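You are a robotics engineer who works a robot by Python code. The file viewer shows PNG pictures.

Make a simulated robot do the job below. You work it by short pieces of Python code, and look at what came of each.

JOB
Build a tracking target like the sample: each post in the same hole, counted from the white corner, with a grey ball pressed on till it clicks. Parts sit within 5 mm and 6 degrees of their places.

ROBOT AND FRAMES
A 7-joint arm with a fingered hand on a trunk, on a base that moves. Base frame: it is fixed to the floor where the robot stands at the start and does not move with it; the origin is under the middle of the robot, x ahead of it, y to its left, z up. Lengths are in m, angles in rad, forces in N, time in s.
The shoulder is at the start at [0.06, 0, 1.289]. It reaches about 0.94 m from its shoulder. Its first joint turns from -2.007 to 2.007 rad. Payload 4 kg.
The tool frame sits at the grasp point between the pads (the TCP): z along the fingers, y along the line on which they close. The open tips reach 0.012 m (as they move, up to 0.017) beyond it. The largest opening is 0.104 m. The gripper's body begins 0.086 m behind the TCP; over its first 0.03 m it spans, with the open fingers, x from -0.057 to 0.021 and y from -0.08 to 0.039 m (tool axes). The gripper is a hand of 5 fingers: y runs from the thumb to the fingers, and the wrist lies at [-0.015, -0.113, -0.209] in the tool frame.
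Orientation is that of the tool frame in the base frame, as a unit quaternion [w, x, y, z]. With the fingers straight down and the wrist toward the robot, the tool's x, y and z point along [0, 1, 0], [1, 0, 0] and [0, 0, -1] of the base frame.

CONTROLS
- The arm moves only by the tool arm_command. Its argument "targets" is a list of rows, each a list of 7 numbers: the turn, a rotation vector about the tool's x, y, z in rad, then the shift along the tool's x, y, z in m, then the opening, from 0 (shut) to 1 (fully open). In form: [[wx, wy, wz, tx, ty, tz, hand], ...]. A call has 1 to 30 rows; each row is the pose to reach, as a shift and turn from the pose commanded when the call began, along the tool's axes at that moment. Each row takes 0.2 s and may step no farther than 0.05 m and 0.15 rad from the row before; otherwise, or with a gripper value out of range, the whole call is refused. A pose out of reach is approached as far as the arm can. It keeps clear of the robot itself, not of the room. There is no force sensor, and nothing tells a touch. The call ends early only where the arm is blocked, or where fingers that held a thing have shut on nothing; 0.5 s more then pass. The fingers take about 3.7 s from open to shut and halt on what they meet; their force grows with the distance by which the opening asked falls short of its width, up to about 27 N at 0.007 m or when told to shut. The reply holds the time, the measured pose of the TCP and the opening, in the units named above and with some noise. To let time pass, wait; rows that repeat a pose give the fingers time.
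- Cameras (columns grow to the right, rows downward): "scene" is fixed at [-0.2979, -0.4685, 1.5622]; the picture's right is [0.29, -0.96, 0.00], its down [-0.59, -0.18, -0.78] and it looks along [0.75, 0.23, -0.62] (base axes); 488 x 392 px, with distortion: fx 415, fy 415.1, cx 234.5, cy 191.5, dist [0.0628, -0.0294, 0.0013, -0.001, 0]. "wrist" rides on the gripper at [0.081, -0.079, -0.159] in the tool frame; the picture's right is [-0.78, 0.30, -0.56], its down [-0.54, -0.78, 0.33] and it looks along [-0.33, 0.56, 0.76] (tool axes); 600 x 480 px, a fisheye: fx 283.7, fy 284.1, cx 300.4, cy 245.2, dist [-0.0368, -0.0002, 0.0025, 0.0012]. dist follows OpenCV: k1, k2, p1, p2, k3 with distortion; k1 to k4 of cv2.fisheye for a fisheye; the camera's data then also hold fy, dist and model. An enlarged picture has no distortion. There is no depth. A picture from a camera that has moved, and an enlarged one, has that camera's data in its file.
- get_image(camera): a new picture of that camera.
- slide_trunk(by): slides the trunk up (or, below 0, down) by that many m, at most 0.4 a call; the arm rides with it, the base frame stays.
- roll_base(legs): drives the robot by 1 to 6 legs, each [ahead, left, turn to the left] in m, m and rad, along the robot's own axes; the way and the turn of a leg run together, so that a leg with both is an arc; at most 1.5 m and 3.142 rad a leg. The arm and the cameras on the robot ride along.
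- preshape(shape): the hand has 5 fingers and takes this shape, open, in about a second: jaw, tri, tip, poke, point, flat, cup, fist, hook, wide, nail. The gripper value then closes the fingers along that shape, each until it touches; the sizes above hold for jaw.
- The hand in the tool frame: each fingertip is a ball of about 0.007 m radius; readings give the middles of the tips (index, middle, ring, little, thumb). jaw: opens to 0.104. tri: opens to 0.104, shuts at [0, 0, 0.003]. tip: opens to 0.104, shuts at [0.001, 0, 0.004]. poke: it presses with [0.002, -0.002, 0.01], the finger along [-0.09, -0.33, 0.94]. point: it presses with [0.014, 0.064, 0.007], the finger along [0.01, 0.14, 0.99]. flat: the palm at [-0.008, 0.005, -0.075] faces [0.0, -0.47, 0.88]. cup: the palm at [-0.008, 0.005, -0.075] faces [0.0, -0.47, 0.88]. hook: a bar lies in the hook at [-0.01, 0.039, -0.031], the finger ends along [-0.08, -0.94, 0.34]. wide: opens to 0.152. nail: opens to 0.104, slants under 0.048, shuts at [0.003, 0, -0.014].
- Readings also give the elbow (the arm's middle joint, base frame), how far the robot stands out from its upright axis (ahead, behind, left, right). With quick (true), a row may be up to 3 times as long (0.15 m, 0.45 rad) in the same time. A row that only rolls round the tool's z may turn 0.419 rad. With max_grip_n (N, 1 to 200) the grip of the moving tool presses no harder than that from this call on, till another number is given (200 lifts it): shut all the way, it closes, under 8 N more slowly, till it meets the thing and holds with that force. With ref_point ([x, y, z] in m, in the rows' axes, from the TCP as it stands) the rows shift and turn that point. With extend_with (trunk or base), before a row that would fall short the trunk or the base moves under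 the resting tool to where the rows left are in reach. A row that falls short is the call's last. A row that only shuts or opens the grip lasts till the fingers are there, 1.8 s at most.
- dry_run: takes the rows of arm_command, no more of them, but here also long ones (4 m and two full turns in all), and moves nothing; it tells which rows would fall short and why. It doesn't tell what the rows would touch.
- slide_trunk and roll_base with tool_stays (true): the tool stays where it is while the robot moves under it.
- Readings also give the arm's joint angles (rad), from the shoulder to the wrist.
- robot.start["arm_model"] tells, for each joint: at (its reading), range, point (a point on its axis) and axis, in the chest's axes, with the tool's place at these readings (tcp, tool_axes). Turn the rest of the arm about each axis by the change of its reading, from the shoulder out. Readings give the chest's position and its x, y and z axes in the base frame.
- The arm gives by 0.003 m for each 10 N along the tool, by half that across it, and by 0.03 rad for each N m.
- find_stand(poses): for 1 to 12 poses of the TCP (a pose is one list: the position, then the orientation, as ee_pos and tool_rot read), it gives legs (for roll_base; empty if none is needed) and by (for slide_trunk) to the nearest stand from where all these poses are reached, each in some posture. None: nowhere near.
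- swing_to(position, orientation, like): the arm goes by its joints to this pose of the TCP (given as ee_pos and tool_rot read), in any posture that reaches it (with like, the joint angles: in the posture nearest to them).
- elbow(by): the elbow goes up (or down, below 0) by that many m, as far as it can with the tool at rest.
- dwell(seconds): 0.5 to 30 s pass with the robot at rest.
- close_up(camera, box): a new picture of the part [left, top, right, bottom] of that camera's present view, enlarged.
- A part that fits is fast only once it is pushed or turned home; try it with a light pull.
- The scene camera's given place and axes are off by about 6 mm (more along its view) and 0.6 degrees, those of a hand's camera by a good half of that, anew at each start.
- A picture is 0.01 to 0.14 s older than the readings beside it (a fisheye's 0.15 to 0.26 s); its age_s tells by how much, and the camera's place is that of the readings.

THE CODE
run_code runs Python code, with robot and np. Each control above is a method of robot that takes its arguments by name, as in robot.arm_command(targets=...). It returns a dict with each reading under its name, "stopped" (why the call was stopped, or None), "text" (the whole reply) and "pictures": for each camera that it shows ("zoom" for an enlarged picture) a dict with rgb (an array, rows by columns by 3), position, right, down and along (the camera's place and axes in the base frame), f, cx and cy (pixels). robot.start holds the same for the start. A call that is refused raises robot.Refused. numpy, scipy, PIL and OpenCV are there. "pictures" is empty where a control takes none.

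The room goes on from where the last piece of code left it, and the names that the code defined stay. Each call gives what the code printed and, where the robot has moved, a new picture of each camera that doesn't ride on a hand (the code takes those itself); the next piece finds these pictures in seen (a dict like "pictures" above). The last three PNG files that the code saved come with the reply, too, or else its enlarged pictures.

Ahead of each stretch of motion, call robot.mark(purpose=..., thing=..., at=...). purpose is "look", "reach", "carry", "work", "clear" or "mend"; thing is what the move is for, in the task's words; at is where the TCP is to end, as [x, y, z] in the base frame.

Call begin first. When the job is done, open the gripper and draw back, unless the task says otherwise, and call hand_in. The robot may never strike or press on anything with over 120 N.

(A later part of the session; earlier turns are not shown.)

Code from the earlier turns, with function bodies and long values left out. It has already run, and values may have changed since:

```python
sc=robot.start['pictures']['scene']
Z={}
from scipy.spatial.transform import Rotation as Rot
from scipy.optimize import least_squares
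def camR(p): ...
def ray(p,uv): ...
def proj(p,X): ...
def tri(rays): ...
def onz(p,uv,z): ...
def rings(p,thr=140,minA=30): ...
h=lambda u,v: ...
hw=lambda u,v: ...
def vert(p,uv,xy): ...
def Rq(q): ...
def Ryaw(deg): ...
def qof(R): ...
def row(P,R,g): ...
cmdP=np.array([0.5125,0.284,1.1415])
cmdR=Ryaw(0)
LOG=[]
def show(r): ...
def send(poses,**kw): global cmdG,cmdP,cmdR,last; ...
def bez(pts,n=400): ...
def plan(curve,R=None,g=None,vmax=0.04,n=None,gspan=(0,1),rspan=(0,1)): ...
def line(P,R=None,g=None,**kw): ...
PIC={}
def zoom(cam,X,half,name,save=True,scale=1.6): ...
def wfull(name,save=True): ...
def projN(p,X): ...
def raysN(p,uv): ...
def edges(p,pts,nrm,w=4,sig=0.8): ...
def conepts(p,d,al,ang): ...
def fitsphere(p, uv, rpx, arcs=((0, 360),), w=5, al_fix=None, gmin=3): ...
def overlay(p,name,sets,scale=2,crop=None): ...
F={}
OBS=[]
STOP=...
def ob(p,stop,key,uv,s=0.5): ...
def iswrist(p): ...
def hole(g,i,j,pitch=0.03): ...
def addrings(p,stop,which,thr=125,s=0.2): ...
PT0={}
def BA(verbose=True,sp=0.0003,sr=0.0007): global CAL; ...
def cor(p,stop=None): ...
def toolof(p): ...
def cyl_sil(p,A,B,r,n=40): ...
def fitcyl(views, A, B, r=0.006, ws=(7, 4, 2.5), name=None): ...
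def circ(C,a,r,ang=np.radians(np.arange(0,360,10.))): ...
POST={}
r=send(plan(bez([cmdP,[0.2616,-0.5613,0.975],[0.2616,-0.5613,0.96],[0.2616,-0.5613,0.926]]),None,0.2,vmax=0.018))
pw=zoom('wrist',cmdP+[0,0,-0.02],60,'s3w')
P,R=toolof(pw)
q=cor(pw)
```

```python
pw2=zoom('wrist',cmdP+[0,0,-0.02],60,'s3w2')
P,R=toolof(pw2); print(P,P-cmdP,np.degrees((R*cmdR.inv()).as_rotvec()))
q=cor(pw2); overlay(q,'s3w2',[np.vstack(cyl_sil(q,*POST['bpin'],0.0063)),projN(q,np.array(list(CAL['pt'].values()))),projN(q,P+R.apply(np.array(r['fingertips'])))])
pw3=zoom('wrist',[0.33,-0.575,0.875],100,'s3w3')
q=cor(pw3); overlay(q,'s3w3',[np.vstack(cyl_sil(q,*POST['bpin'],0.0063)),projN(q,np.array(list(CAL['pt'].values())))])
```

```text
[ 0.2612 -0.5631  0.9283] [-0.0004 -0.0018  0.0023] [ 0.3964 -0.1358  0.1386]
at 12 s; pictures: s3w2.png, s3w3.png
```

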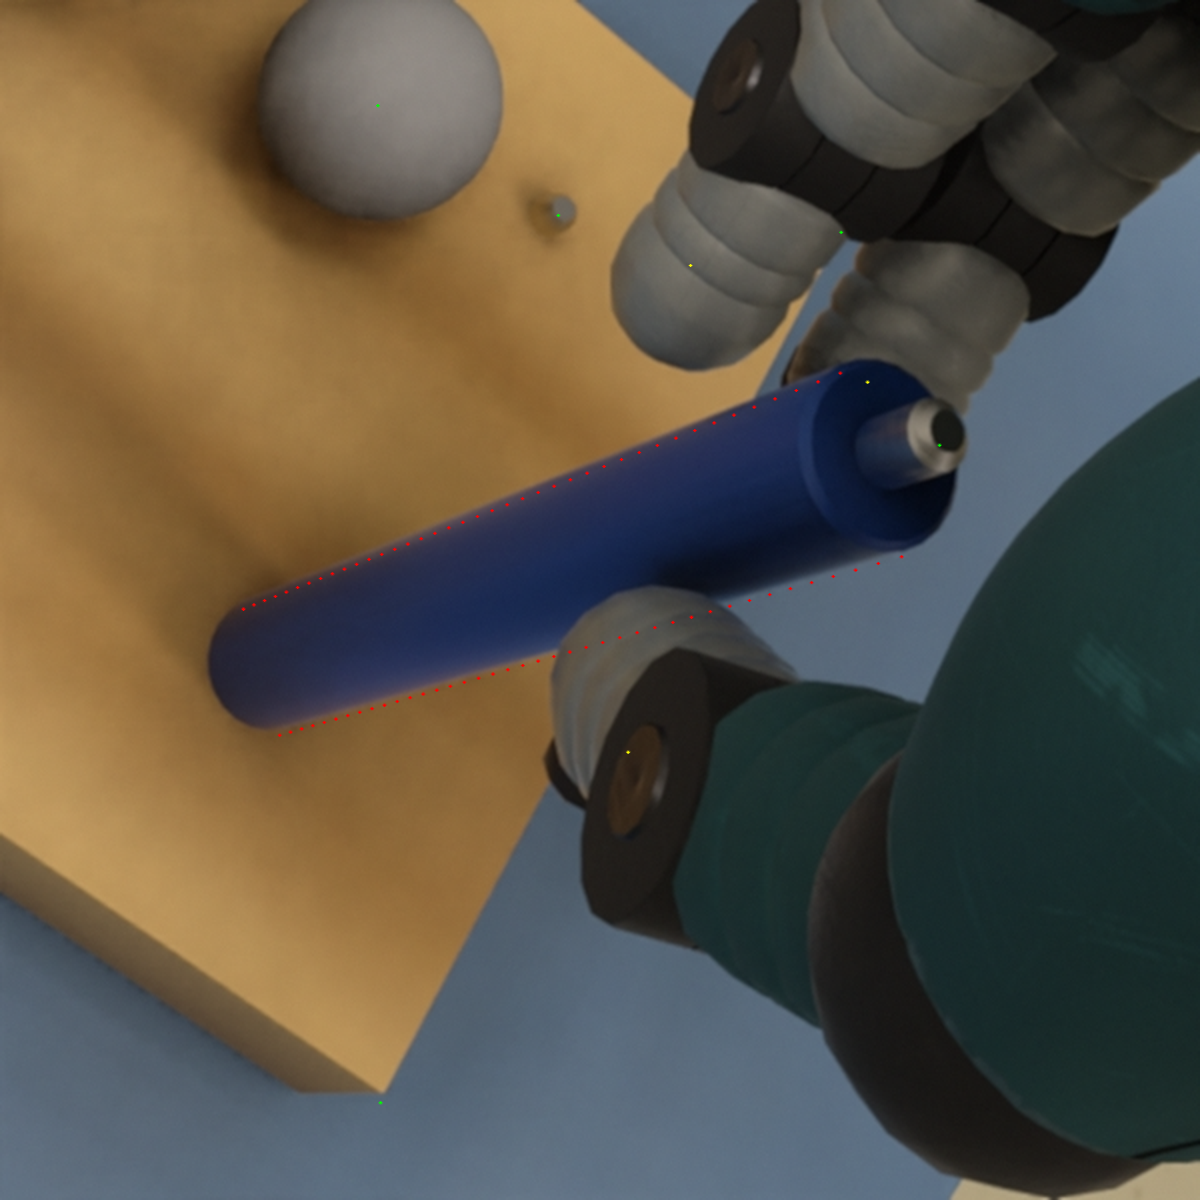

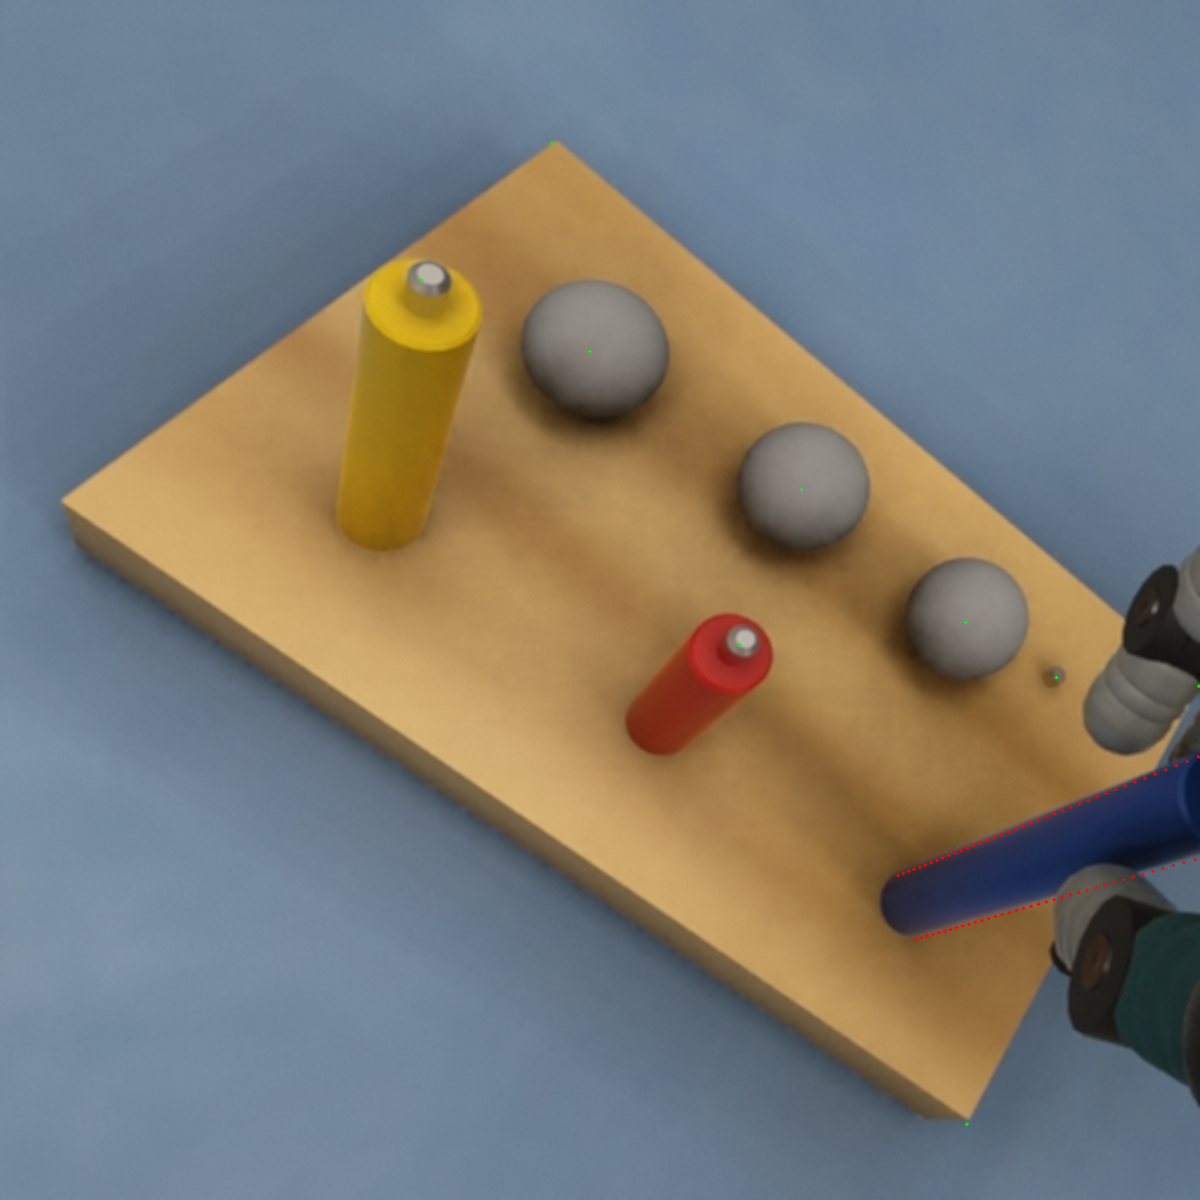

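```python
STOP['s3']=dict(r=LOG[-1][2],cam=pw2)
for k,uv in dict(bpin=(947,431),tpin=(563,210),c3=(385,1092)).items(): ob(pw2,'s3',('pt',k),h(*uv),0.7)
for k,uv in dict(ypin=(430,273),rpin=(745,638),c1=(558,141),c4=(62,500)).items(): ob(pw3,'s3',('pt',k),h(*uv),0.5)
ob(Z['trayA'],None,('pt','c4'),h(170,236),0.5)
for k,uv in dict(b1=(595,349),b2=(804,486),b3=(967,619)).items(): ob(pw3,'s3',('pt',k),h(*uv),0.8)
for n,i,uv,rr,arc in [('s3w2',0,(694,286),41,(40,215)),('s3w2',4,(655,690),51,(170,285)),('s3s',4,(432,317),18,(-10,110))]:
    p=PIC[n]; f=fitsphere(p,h(*uv),rr,(arc,),w=3); dist=np.linalg.norm(cmdP-p['position']); print(f['uv'],np.sin(f['al'])*dist)
    ob(p,'s3',('tip',i),f['uv'],0.0007*p['f']/dist)
BA(sp=0.0006,sr=0.0015)
P,R=CAL['tool']['s3']; print(P-cmdP,np.degrees((R*cmdR.inv()).as_rotvec()),'post in tool',R.inv().apply(CAL['pt']['bpin']-[0,0,0.031]-P))
```

```text
[348.5501 140.9019] 0.006583223825405554
[325.6382 344.5745] 0.007399941483608239
[214.2766 156.9425] 0.007285548429129888
cost 47.321352020312574 269
scene [-0.0034 -0.0026  0.0014  0.0031 -0.0029 -0.005 ] [0.0009 0.001  0.0009 0.0008 0.0011 0.0008]
wrist [ 0.004  -0.0014  0.0057 -0.0019 -0.0022 -0.0018] [0.0005 0.0005 0.0006 0.0011 0.0012 0.0012]
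G [ 0.0807 -0.0777 -0.1576] pitch 0.029945041002067498 2.609286579276603e-05
s0 n [ 0.0002 -0.0003  0.0003 -0.0004  0.0003  0.0007] tool [0.513  0.2846 1.1417]
s1 n [ 0.0002 -0.     -0.0002 -0.0006 -0.0002 -0.0019] tool [ 0.4299 -0.0587  1.1159]
s2 n [ 0.     -0.0005 -0.     -0.0002  0.0001  0.0014] tool [ 0.2626 -0.5579  0.9964]
s3 n [-0.      0.0009 -0.0001  0.0011 -0.0003 -0.0004] tool [ 0.2613 -0.5622  0.928 ]
plate [ 0.5572 -0.0449  0.8461 -1.9114] -109.51336833324578
sample [ 0.4168 -0.2431  0.8581 -1.8436] -105.62887137179264
b1 [ 0.3706 -0.6117  0.8555]
b2 [ 0.3262 -0.6147  0.856 ]
b3 [ 0.285  -0.6128  0.8561]
bpin [ 0.262  -0.5628  0.9543]
c1 [ 0.4057 -0.6522  0.8422]
c2 [ 0.2265 -0.6444  0.8421]
c3 [ 0.2315 -0.535   0.8423]
c4 [ 0.4106 -0.5428  0.8421]
rpin [ 0.3199 -0.5656  0.8941]
sy [ 0.4455 -0.2513  0.9464]
tpin [ 0.2595 -0.6209  0.8461]
ypin [ 0.3777 -0.568   0.9243]
  res ('s2', np.True_, ('tip', 0), array([-0.0623, -0.4296]), array([-0.0318, -0.2193]))
  res ('s2', np.True_, ('tip', 1), array([0.0902, 2.3394]), array([0.0475, 1.232 ]))
  res ('s2', np.True_, ('tip', 4), array([ 1.6247, -0.5035]), array([ 0.7275, -0.2255]))
  res ('s1', np.True_, ('tip', 0), array([ 0.3913, -1.4612]), array([ 0.2106, -0.7865]))
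  res ('s1', np.True_, ('tip', 1), array([ 0.8865, -0.8149]), array([ 0.4898, -0.4502]))
  res ('s1', np.True_, ('tip', 4), array([-1.4802,  1.3655]), array([-0.627 ,  0.5784]))
  res ('s1', np.False_, ('tip', 4), array([-1.779 ,  0.3244]), array([-0.852 ,  0.1554]))
  res ('s1', np.False_, ('tip', 1), array([ 0.8224, -0.606 ]), array([ 0.4056, -0.2989]))
  res ('s1', np.False_, ('tip', 0), array([0.6598, 0.1375]), array([0.3297, 0.0687]))
  res ('s2', np.False_, ('tip', 4), array([2.5482, 0.8499]), array([1.206 , 0.4022]))
  res ('s3', np.True_, ('tip', 0), array([-0.5749, -2.0398]), array([-0.4032, -1.4308]))
  res ('s3', np.True_, ('tip', 4), array([-2.3348,  6.5396]), array([-1.4904,  4.1745]))
  res ('s3', np.False_, ('tip', 4), array([-2.2371,  0.2232]), array([-1.4685,  0.1465]))
[-0.0003 -0.0009  0.002 ] [ 0.3604 -0.1735  0.2065] post in tool [0.0007 0.0007 0.0048]
at 12 s; pictures: none, as the robot has not moved
```

```python
for st in ('s1','s2','s3'):
    P,R=CAL['tool'][st]
    for i in (0,1,4):
        rs=[ray(cor(o[0],st),o[3]) for o in OBS if o[1]==st and o[2]==('tip',i)]
        if len(rs)>1:
            X,e=tri(rs); print(st,i,'tri',R.inv().apply(X-P),np.round(e,4),STOP[st]['r']['fingertips'][i])
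        elif rs:
            o,d=R.inv().apply(rs[0][0]-P),R.inv().apply(rs[0][1]); print(st,i,'on z',o+d*(0.004-o[2])/d[2],STOP[st]['r']['fingertips'][i])
ps=zoom('scene',cmdP+[0,0,0.0],27,'s3s2')
P,R=CAL['tool']['s3']; q=cor(ps); overlay(q,'s3s2',[projN(q,P+R.apply(np.array(r['fingertips'])))])
```

```text
s1 0 tri [0.0082 0.0403 0.0038] [0.0003 0.0003] [0.0083, 0.0409, 0.0039]
s1 1 tri [-0.0093  0.04    0.0039] [0.0001 0.0001] [-0.0095, 0.0405, 0.0036]
s1 4 tri [ 0.     -0.0418  0.0031] [0. 0.] [0.0004, -0.0425, 0.0032]
s2 0 on z [0.0077 0.023  0.004 ] [0.0079, 0.0231, 0.0039]
s2 1 on z [-0.0092  0.0245  0.004 ] [-0.0098, 0.0234, 0.0042]
s2 4 tri [ 0.0004 -0.0243  0.0027] [0.0003 0.0003] [-0.0002, -0.0235, 0.0025]
s3 0 on z [0.0078 0.0168 0.004 ] [0.0087, 0.018, 0.0041]
s3 4 tri [ 0.0005 -0.0148  0.0025] [0.0014 0.0014] [0.0001, -0.0175, 0.0032]
at 12 s; pictures: s3s2.png
```

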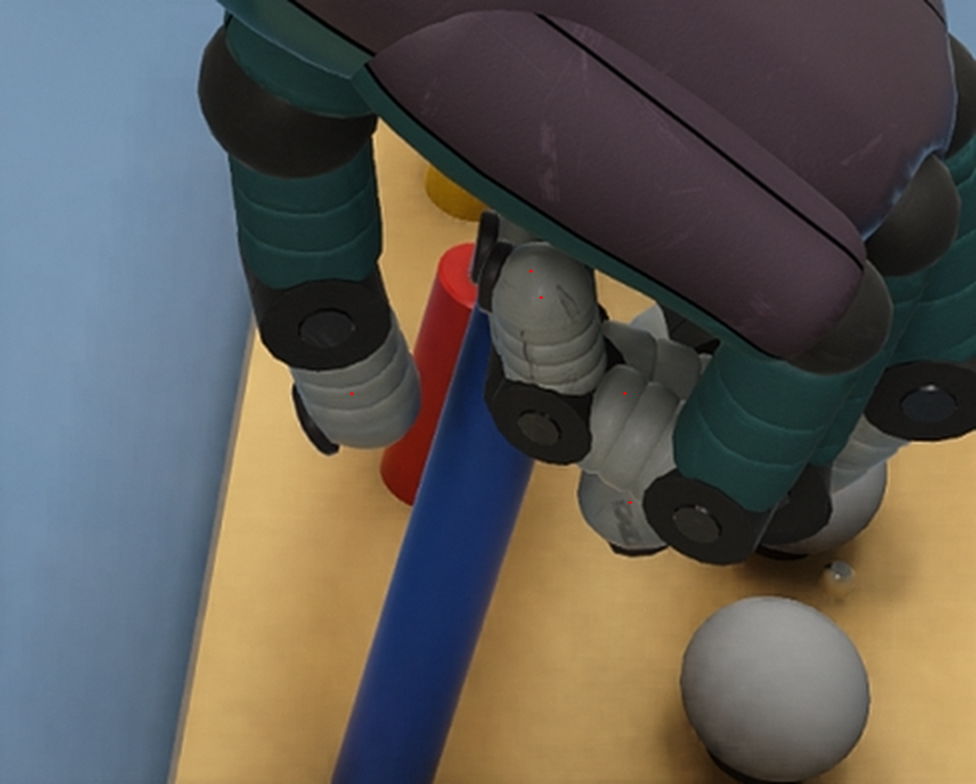

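```python
OBS[:]=[o for o in OBS if not(o[1]=='s3' and o[2][0]=='tip')]
P1=cmdP+[0.0009,0.001,0]
robot.mark(purpose='reach',thing='blue post',at=P1.tolist())
r=send([(P1,cmdR,0.15),(P1,cmdR,0.0)],max_grip_n=15)
pw=zoom('wrist',cmdP+[0,0,-0.02],60,'s4w'); ps=zoom('scene',cmdP+[0,0,-0.025],40,'s4s')
q=cor(ps); overlay(q,'s4s',[np.vstack(cyl_sil(q,*POST['bpin'],0.0063))])
```

```text
t 13.4 stopped None pos [0.2633, -0.5623, 0.9272] cmd [ 0.2625 -0.5603  0.926 ] rot err(deg,base) [ 0.35 -0.1   0.27] w 0.0048
  tips [[0.0088, 0.0083, 0.0042], [-0.0092, 0.0091, 0.0042], [-0.0254, -0.0067, -0.0612], [-0.0364, -0.0078, -0.0673], [0.0003, -0.0096, 0.0029]]
  joints [1.36, 1.127, 0.225, 1.529, 1.075, -0.332, -0.998] chest [-0.0003, -0.0018, 1.2888]
at 13 s; pictures: scene, s4w.png, s4s.png
```

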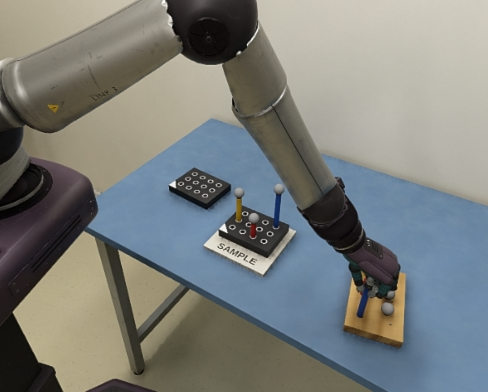

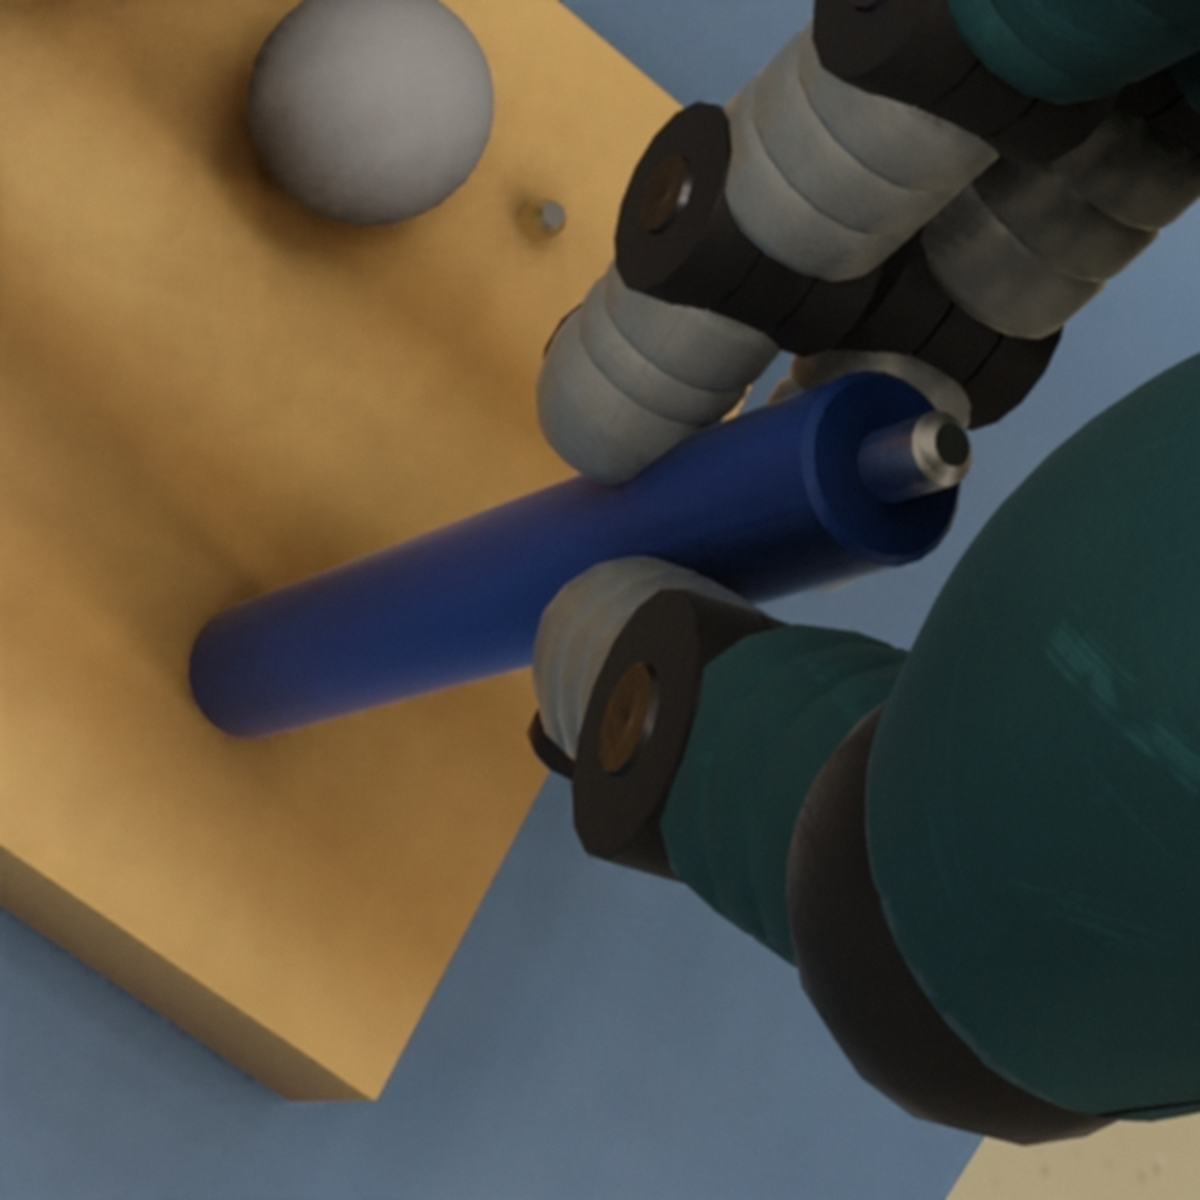

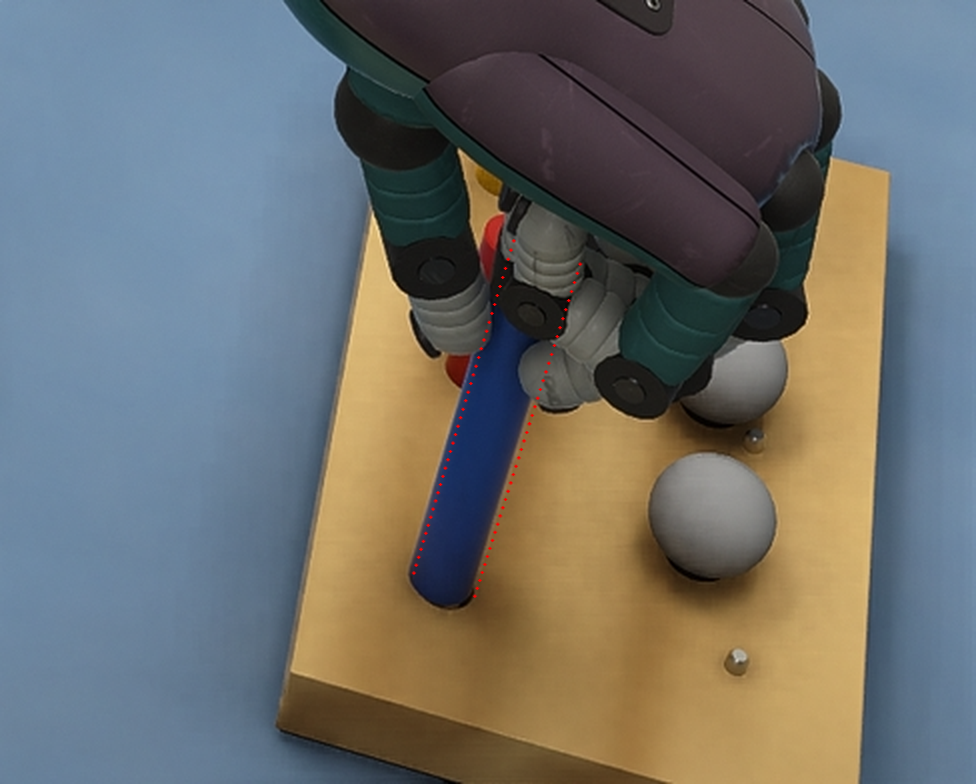

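```python
BA(False,sp=0.0006,sr=0.0015)
HOLE={'blue':(3,2),'red':(2,0),'yellow':(0,1)}
def H(c): return hole(CAL['plate'],*HOLE[c],CAL['pitch'])
def arc(P1,up0,up1,top,side=(0,0)):
    a=cmdP+[0,0,up0]; b=np.array(P1)+[0,0,up1]; s=np.r_[side,0]
    return np.vstack([cmdP,bez([a,[a[0],a[1],top],(np.r_[(a+b)[:2]/2,top]+s),[b[0],b[1],top],b]),P1])
def clearance(path,hang,obst):
    P=np.array([cmdP]+[p[0] for p in path]); Q=np.vstack([np.linspace(P[i],P[i+1],10) for i in range(len(P)-1)])
    for n,(X,top) in obst.items():
        d=np.hypot(np.linalg.norm(Q[:,:2]-np.array(X)[:2],axis=1),np.clip(Q[:,2]-hang-top,0,None)); print('  clear',n,d.min().round(3),end=';')
    print(' rows',len(path),'max step',np.linalg.norm(np.diff(P,axis=0),axis=1).max().round(3),'zmax',P[:,2].max().round(3))
SAMP={'s'+c:(hole(CAL['sample'],*HOLE[c]),z) for c,z in (('blue',0.99),('yellow',0.96),('red',0.93))}
P1=H('blue')+[0,0,0.085+0.033]; print(P1)
path=plan(arc(P1,0.045,0.02,1.16),Ryaw(-40),vmax=0.042,rspan=(0.08,0.95))
clearance(path,0.107,{**SAMP,'r':(CAL['pt']['rpin'],0.895),'y':(CAL['pt']['ypin'],0.925)})
robot.mark(purpose='carry',thing='blue post',at=P1.tolist())
r=send(path)
pw=zoom('wrist',H('blue')+[-0.01,0.025,0.035],85,'s5w'); ps=zoom('scene',H('blue')+[0,0,0.05],33,'s5s')
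```

```text
[ 0.5837 -0.1498  0.9641]
  clear sblue 0.043;  clear syellow 0.077;  clear sred 0.112;  clear r 0.056;  clear y 0.105; rows 24 max step 0.042 zmax 1.137
t 16.4 stopped stopped in row 13: the held thing left the tool; the commanded pose is now the measured one pos [0.4224, -0.3566, 1.1353] cmd [ 0.5837 -0.1498  0.9641] rot err(deg,base) [ -0.26   0.01 -22.46] w 0.0001
  tips [[0.0094, 0.0034, 0.0037], [-0.0085, 0.0028, 0.0032], [-0.0249, -0.0074, -0.0584], [-0.0361, -0.0083, -0.0643], [0.0, -0.0032, 0.0023]]
  joints [1.098, 0.504, 0.454, 1.93, 1.791, -0.422, -1.625] chest [0.0017, 0.0009, 1.2882]
time_s: 16.4
ee_pos: [0.4224, -0.3566, 1.1353]
tool_rot: [0.002, 0.971, 0.238, -0.001]
width: 0.0001
shape: tri
fingertips: [[0.0094, 0.0034, 0.0037], [-0.0085, 0.0028, 0.0032], [-0.0249, -0.0074, -0.0584], [-0.0361, -0.0083, -0.0643], [0.0, -0.0032, 0.0023]]
joint angles: [1.098, 0.504, 0.454, 1.93, 1.791, -0.422, -1.625]
elbow: [0.1361, -0.1497, 1.5955]
joints allow a turn about the tool's z of: [5.585, -0.873]
trunk travel left (down, up): [-0.868, 0.122]
robot x, y, heading: [-0.0012, -0.0032, 0.0]
stands out: [0.461, 0.276, 0.276, 0.408]
chest position: [0.0017, 0.0009, 1.2882]
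chest axes: [[1.0, -0.0001, -0.0011], [0.0001, 1.0, 0.0003], [0.0011, -0.0003, 1.0]]
stopped in row 13: the held thing left the tool; the commanded pose is now the measured one
at 17 s; pictures: scene, s5w.png, s5s.png
```

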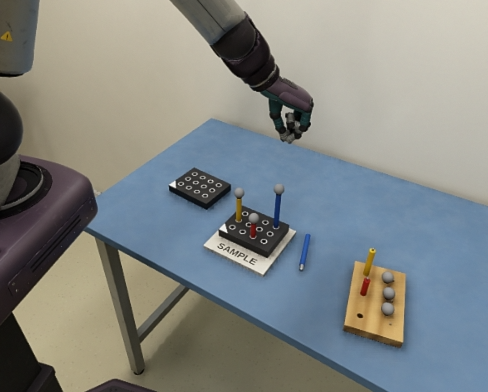

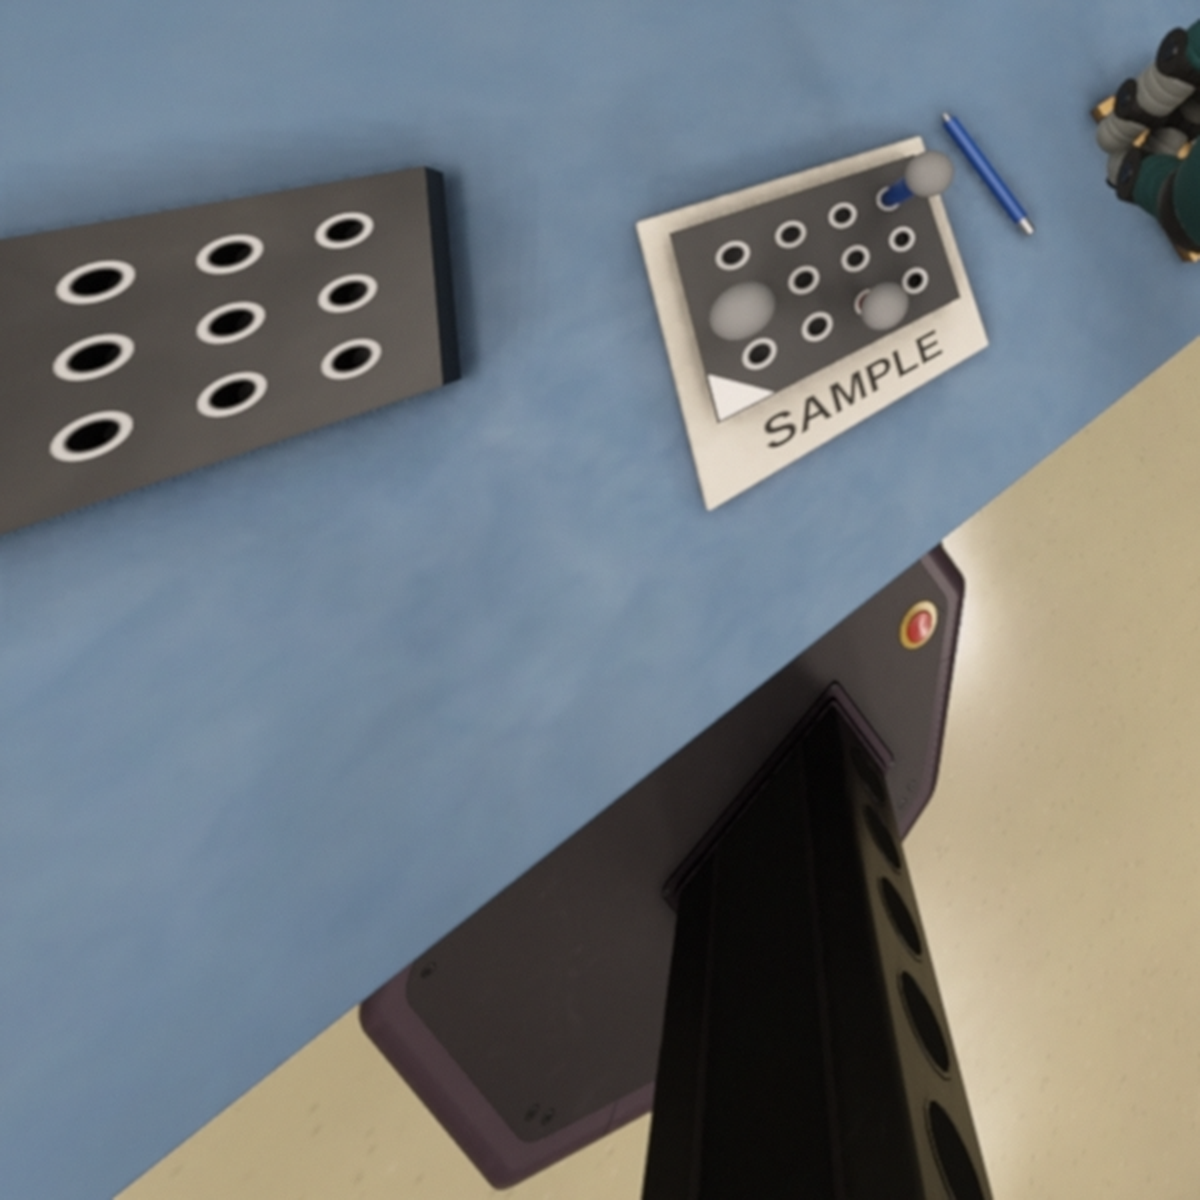

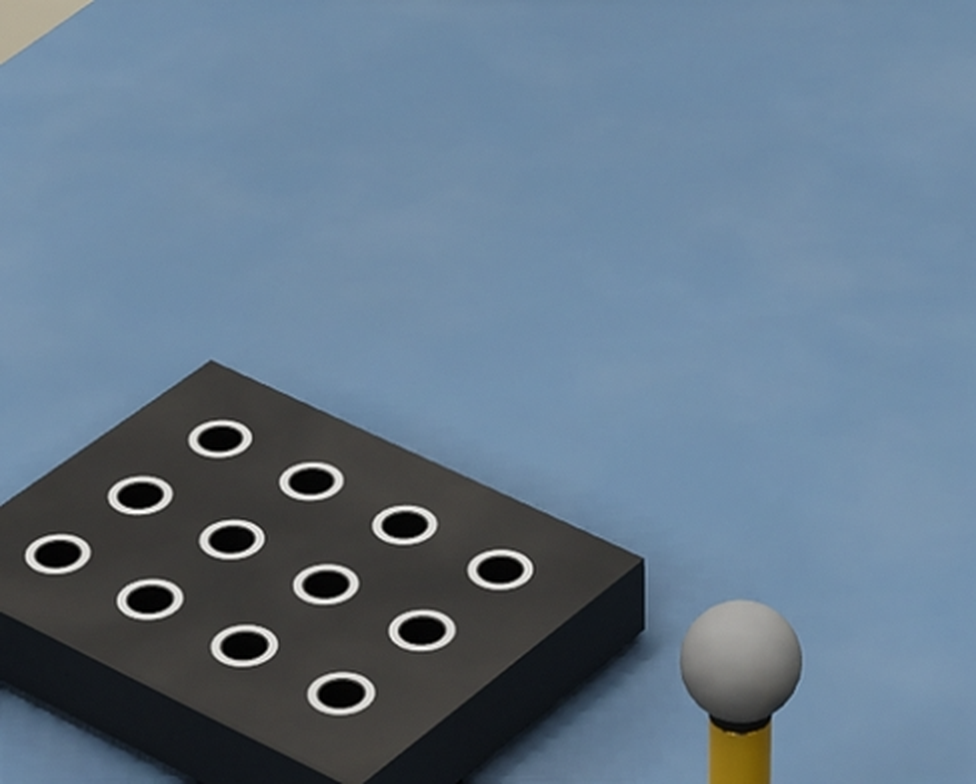

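```python
P,R=toolof(PIC['s5w']); print(P,last['ee_pos'])
cmdP=(P+np.array(last['ee_pos']))/2; cmdR=Rot.concatenate([R,Rq(last['tool_rot'])]).mean(); cmdG=0
X=onz(cor(sc),(304,252),0.83); print(X)
pw=zoom('wrist',X,48,'s5post'); ps=zoom('scene',X,33,'s5post_s')
pw2=zoom('wrist',[0.44,-0.3,0.858],62,'s5sample',save=False); pw3=zoom('wrist',[0.57,-0.1,0.846],50,'s5plate',save=False)
p=zoom('scene',[0.43,-0.3,0.89],42,'s5sample_s'); q=cor(p)
overlay(q,'s5sample_s',[projN(q,np.array([hole(CAL['sample'],i,j,CAL['pitch']) for i in range(4) for j in range(3)]+[CAL['pt']['sy']]))])
print(toolof(pw))
```

```text
[ 0.4225 -0.3566  1.1345] [0.4224, -0.3566, 1.1353]
[ 0.414  -0.4253  0.83  ]
(array([ 0.4223, -0.3567,  1.1345]), Rotation.from_matrix(array([[ 0.8877,  0.4604, -0.0009],
                            [ 0.4604, -0.8877, -0.0023],
                            [-0.0018,  0.0016, -1.    ]])))
at 17 s; pictures: s5post.png, s5post_s.png, s5sample_s.png
```

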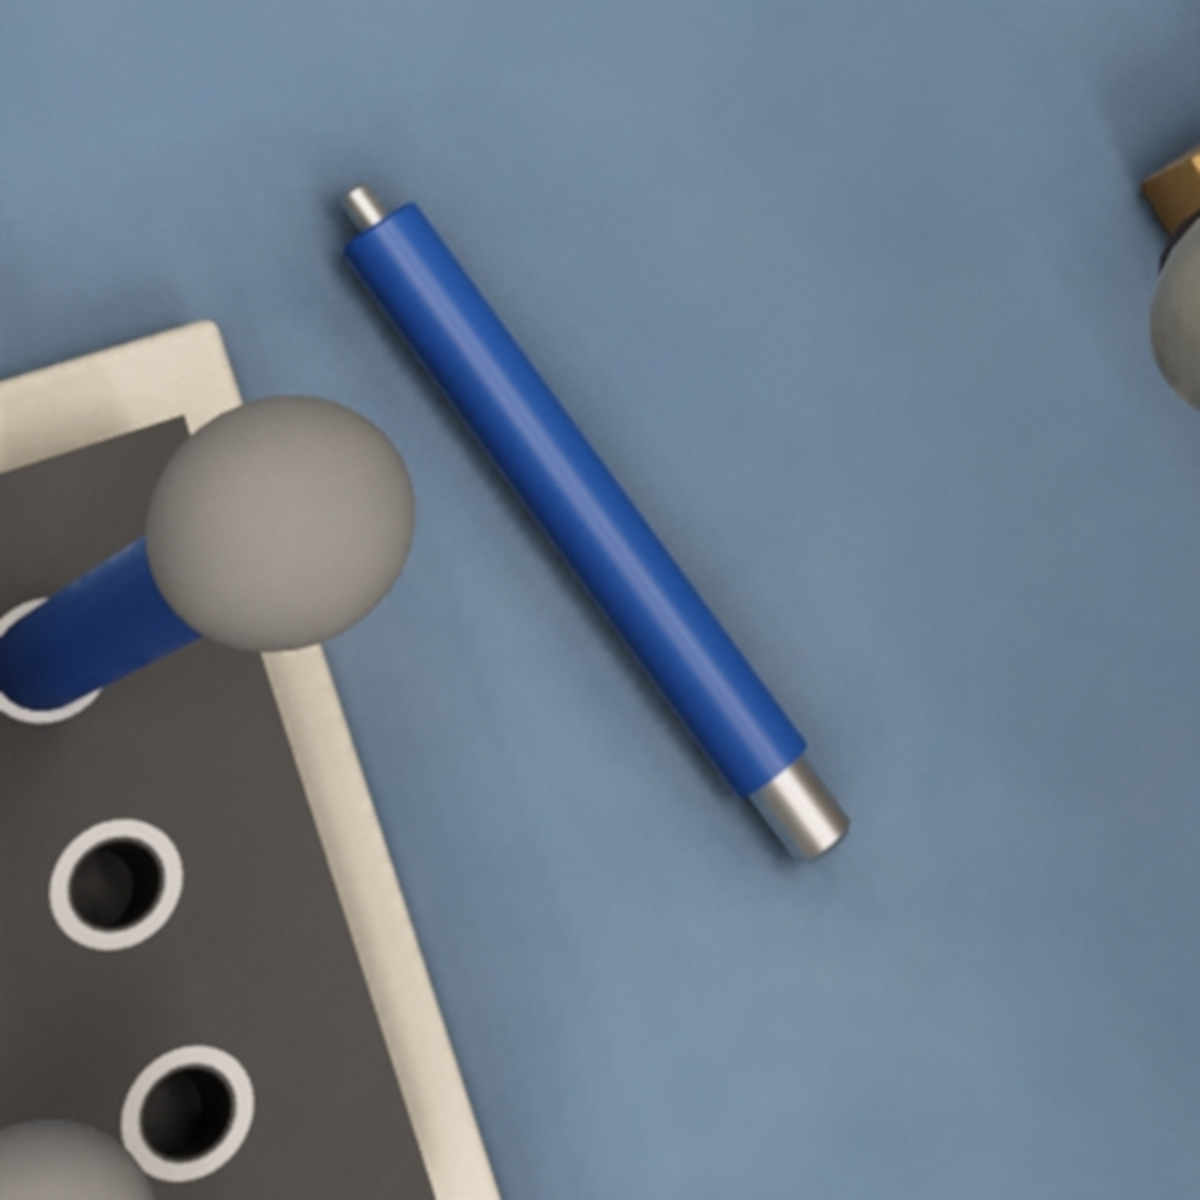

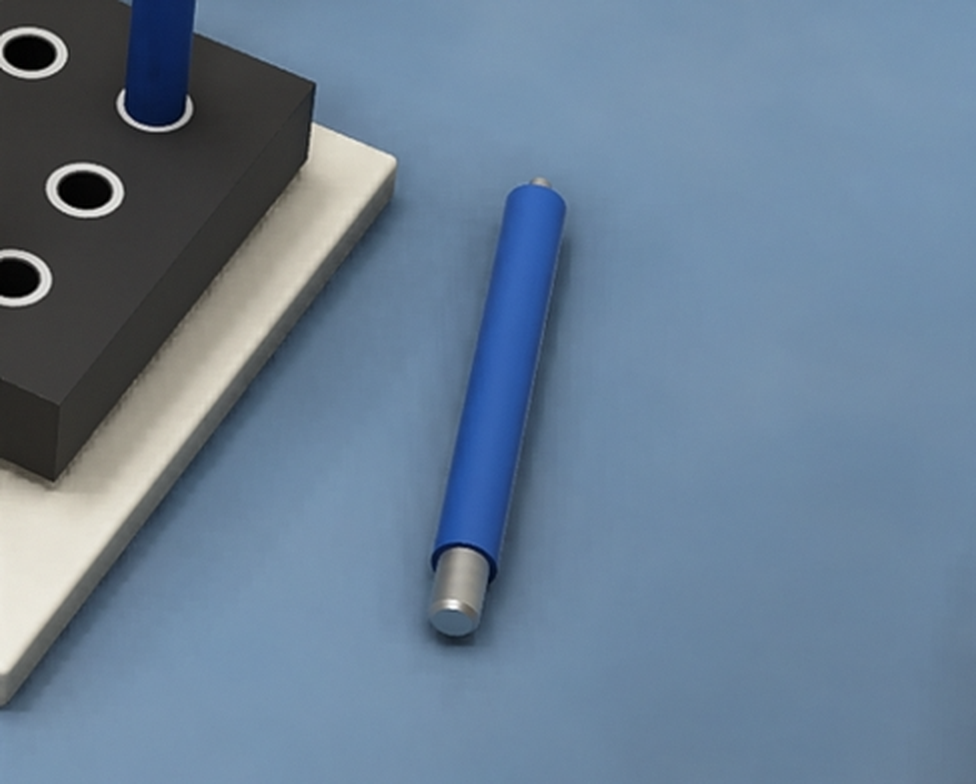

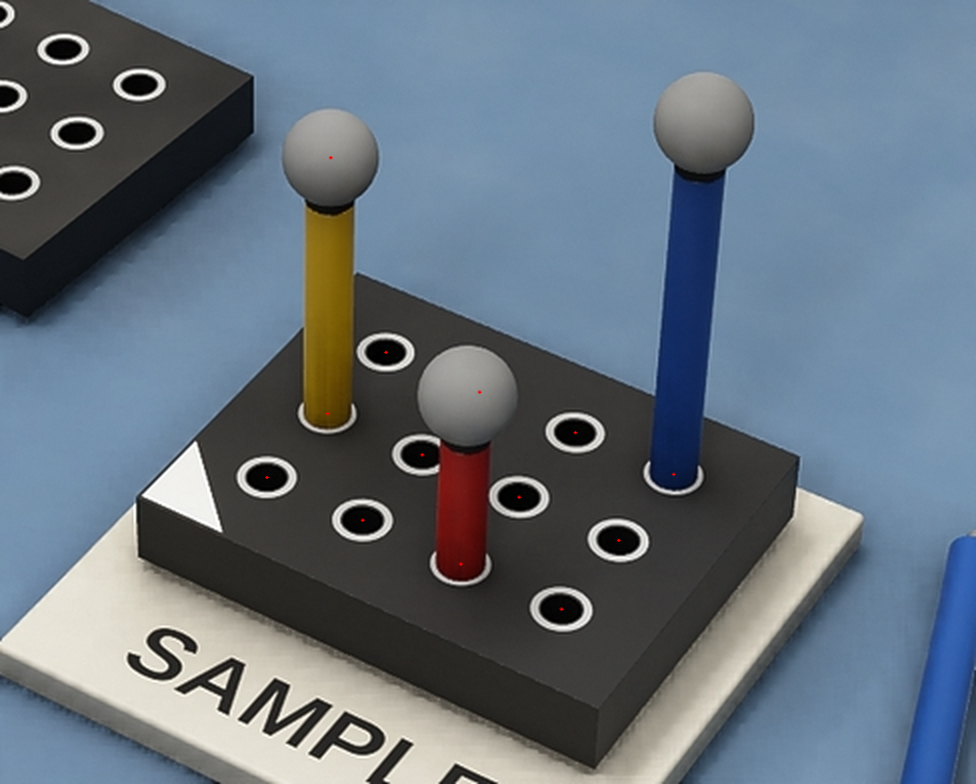

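```python
STOP['s5']=dict(r=last,cam=PIC['s5post'])
print(addrings(PIC['s5sample'],'s5','sample'),addrings(PIC['s5plate'],'s5','plate',s=0.5))
STOP['s4']=dict(r=LOG[3][2],cam=PIC['s4w'])
for k,uv in dict(tpin=(552,214),c3=(376,1100)).items(): ob(PIC['s4w'],'s4',('pt',k),h(*uv),0.7)
ob(PIC['s4w'],'s4',('pt','b3'),h(370,104),1.5)
BA(False,sp=0.0006,sr=0.0015); print(CAL['D'],CAL['plate'],CAL['sample'],CAL['n']['s5'],CAL['tool']['s5'][0])
w=cor(PIC['s5post'],'s5'); s=cor(PIC['s5post_s'])
print('foot end',tri([ray(w,h(826,845)),ray(s,h(453,620))]))
for n,uv in dict(pin=(354,189),top=(379,224),shoulder=(774,771),foot=(826,845),card=(213,320)).items(): print(n,onz(w,h(*uv),0.8304 if n!='card' else 0.836))
print('plate corner',onz(w,h(186,416),0.858))
print('table z',vert(s,h(55,480),onz(s,h(59,403),0.858)),vert(s,h(394,196),onz(s,h(397,160),0.836)))
# the earlier grip
w4=cor(PIC['s4w'],'s4'); s4=cor(PIC['s4s']); P,R=CAL['tool']['s4']
A,B=fitcyl([(w4,(0.03,0.6)),(s4,(0.03,0.6))],POST['bpin'][0]+[0,0.0007,0],POST['bpin'][1]+[0,0.001,0])
print('post in tool',R.inv().apply(A-P),R.inv().apply(B-P))
for i,wv,sv in [(0,((620,403),41,(60,200)),None),(4,((635,660),51,(170,285)),((454,318),18,(0,110))),(1,None,((553,374),16,(110,260)))]:
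    rs=[]
    for p,v in ((w4,wv),(s4,sv)):
        if v: f=fitsphere(p,h(*v[0]),v[1],(v[2],),w=3); rs.append(ray(p,f['uv']))
    if len(rs)>1: X,e=tri(rs); print(i,R.inv().apply(X-P),e)
    for o,d in rs:
        o,d=R.inv().apply(o-P),R.inv().apply(d); print(i,'on z',o+d*((0.004 if i<4 else 0.003)-o[2])/d[2])
```

```text
9 9
[ 0.0042 -0.0018  0.0057 -0.002  -0.0017 -0.0022] [ 0.5576 -0.0449  0.8461 -1.9111] [ 0.4171 -0.2433  0.8581 -1.843 ] [-0.0006 -0.0001  0.0002 -0.      0.0021 -0.0011] [ 0.4217 -0.3573  1.1351]
foot end (array([ 0.3581, -0.4278,  0.8271]), [np.float64(0.0006088275148544254), np.float64(0.0006088275148545331)])
pin [ 0.4836 -0.4228  0.8304]
top [ 0.477  -0.4229  0.8304]
shoulder [ 0.3728 -0.4258  0.8304]
foot [ 0.3586 -0.426   0.8304]
card [ 0.4776 -0.3933  0.836 ]
plate corner [ 0.4674 -0.3768  0.858 ]
table z [ 0.3625 -0.3473  0.8362] [ 0.4732 -0.3952  0.8255]
A [ 0.2631 -0.5624  0.8427] B [ 0.2628 -0.5619  0.9476] r 0.00631 tilt deg [-0.15  0.3 ] res 0.031
post in tool [-0.0003  0.0019  0.0843] [-0.0003  0.0008 -0.0207]
0 on z [0.0084 0.0074 0.004 ]
4 [-0.0005 -0.0092  0.0044] [np.float64(1.2641634454062112e-05), np.float64(1.2641634454023176e-05)]
4 on z [ 0.0002 -0.0097  0.003 ]
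4 on z [-0.0017 -0.0095  0.003 ]
1 on z [-0.0089  0.008   0.004 ]
at 17 s; pictures: none, as the robot has not moved
```

```python
robot.mark(purpose='mend',thing='blue post',at=cmdP.tolist())
r=robot.dwell(seconds=1.0); show(r); last=r
X=np.array([0.414,-0.4253,0.83])
pw=zoom('wrist',X,48,'s6post'); ps=zoom('scene',X,33,'s6post_s'); zoom('wrist',[0.44,-0.3,0.858],62,'s6sample',save=False)
print(toolof(pw)[0])
```

```text
t 17.5 stopped None pos [0.4222, -0.3569, 1.1353] cmd [ 0.4225 -0.3566  1.1349] rot err(deg,base) [0.18 0.04 0.07] w 0.0001
  tips [[0.0094, 0.0034, 0.0037], [-0.0082, 0.0025, 0.004], [-0.0255, -0.0057, -0.061], [-0.037, -0.0074, -0.0658], [0.0001, -0.0057, 0.0031]]
  joints [1.1, 0.504, 0.456, 1.93, 1.794, -0.421, -1.628] chest [0.0013, 0.0006, 1.2882]
[ 0.422  -0.3568  1.1345]
at 18 s; pictures: scene, s6post.png, s6post_s.png
```

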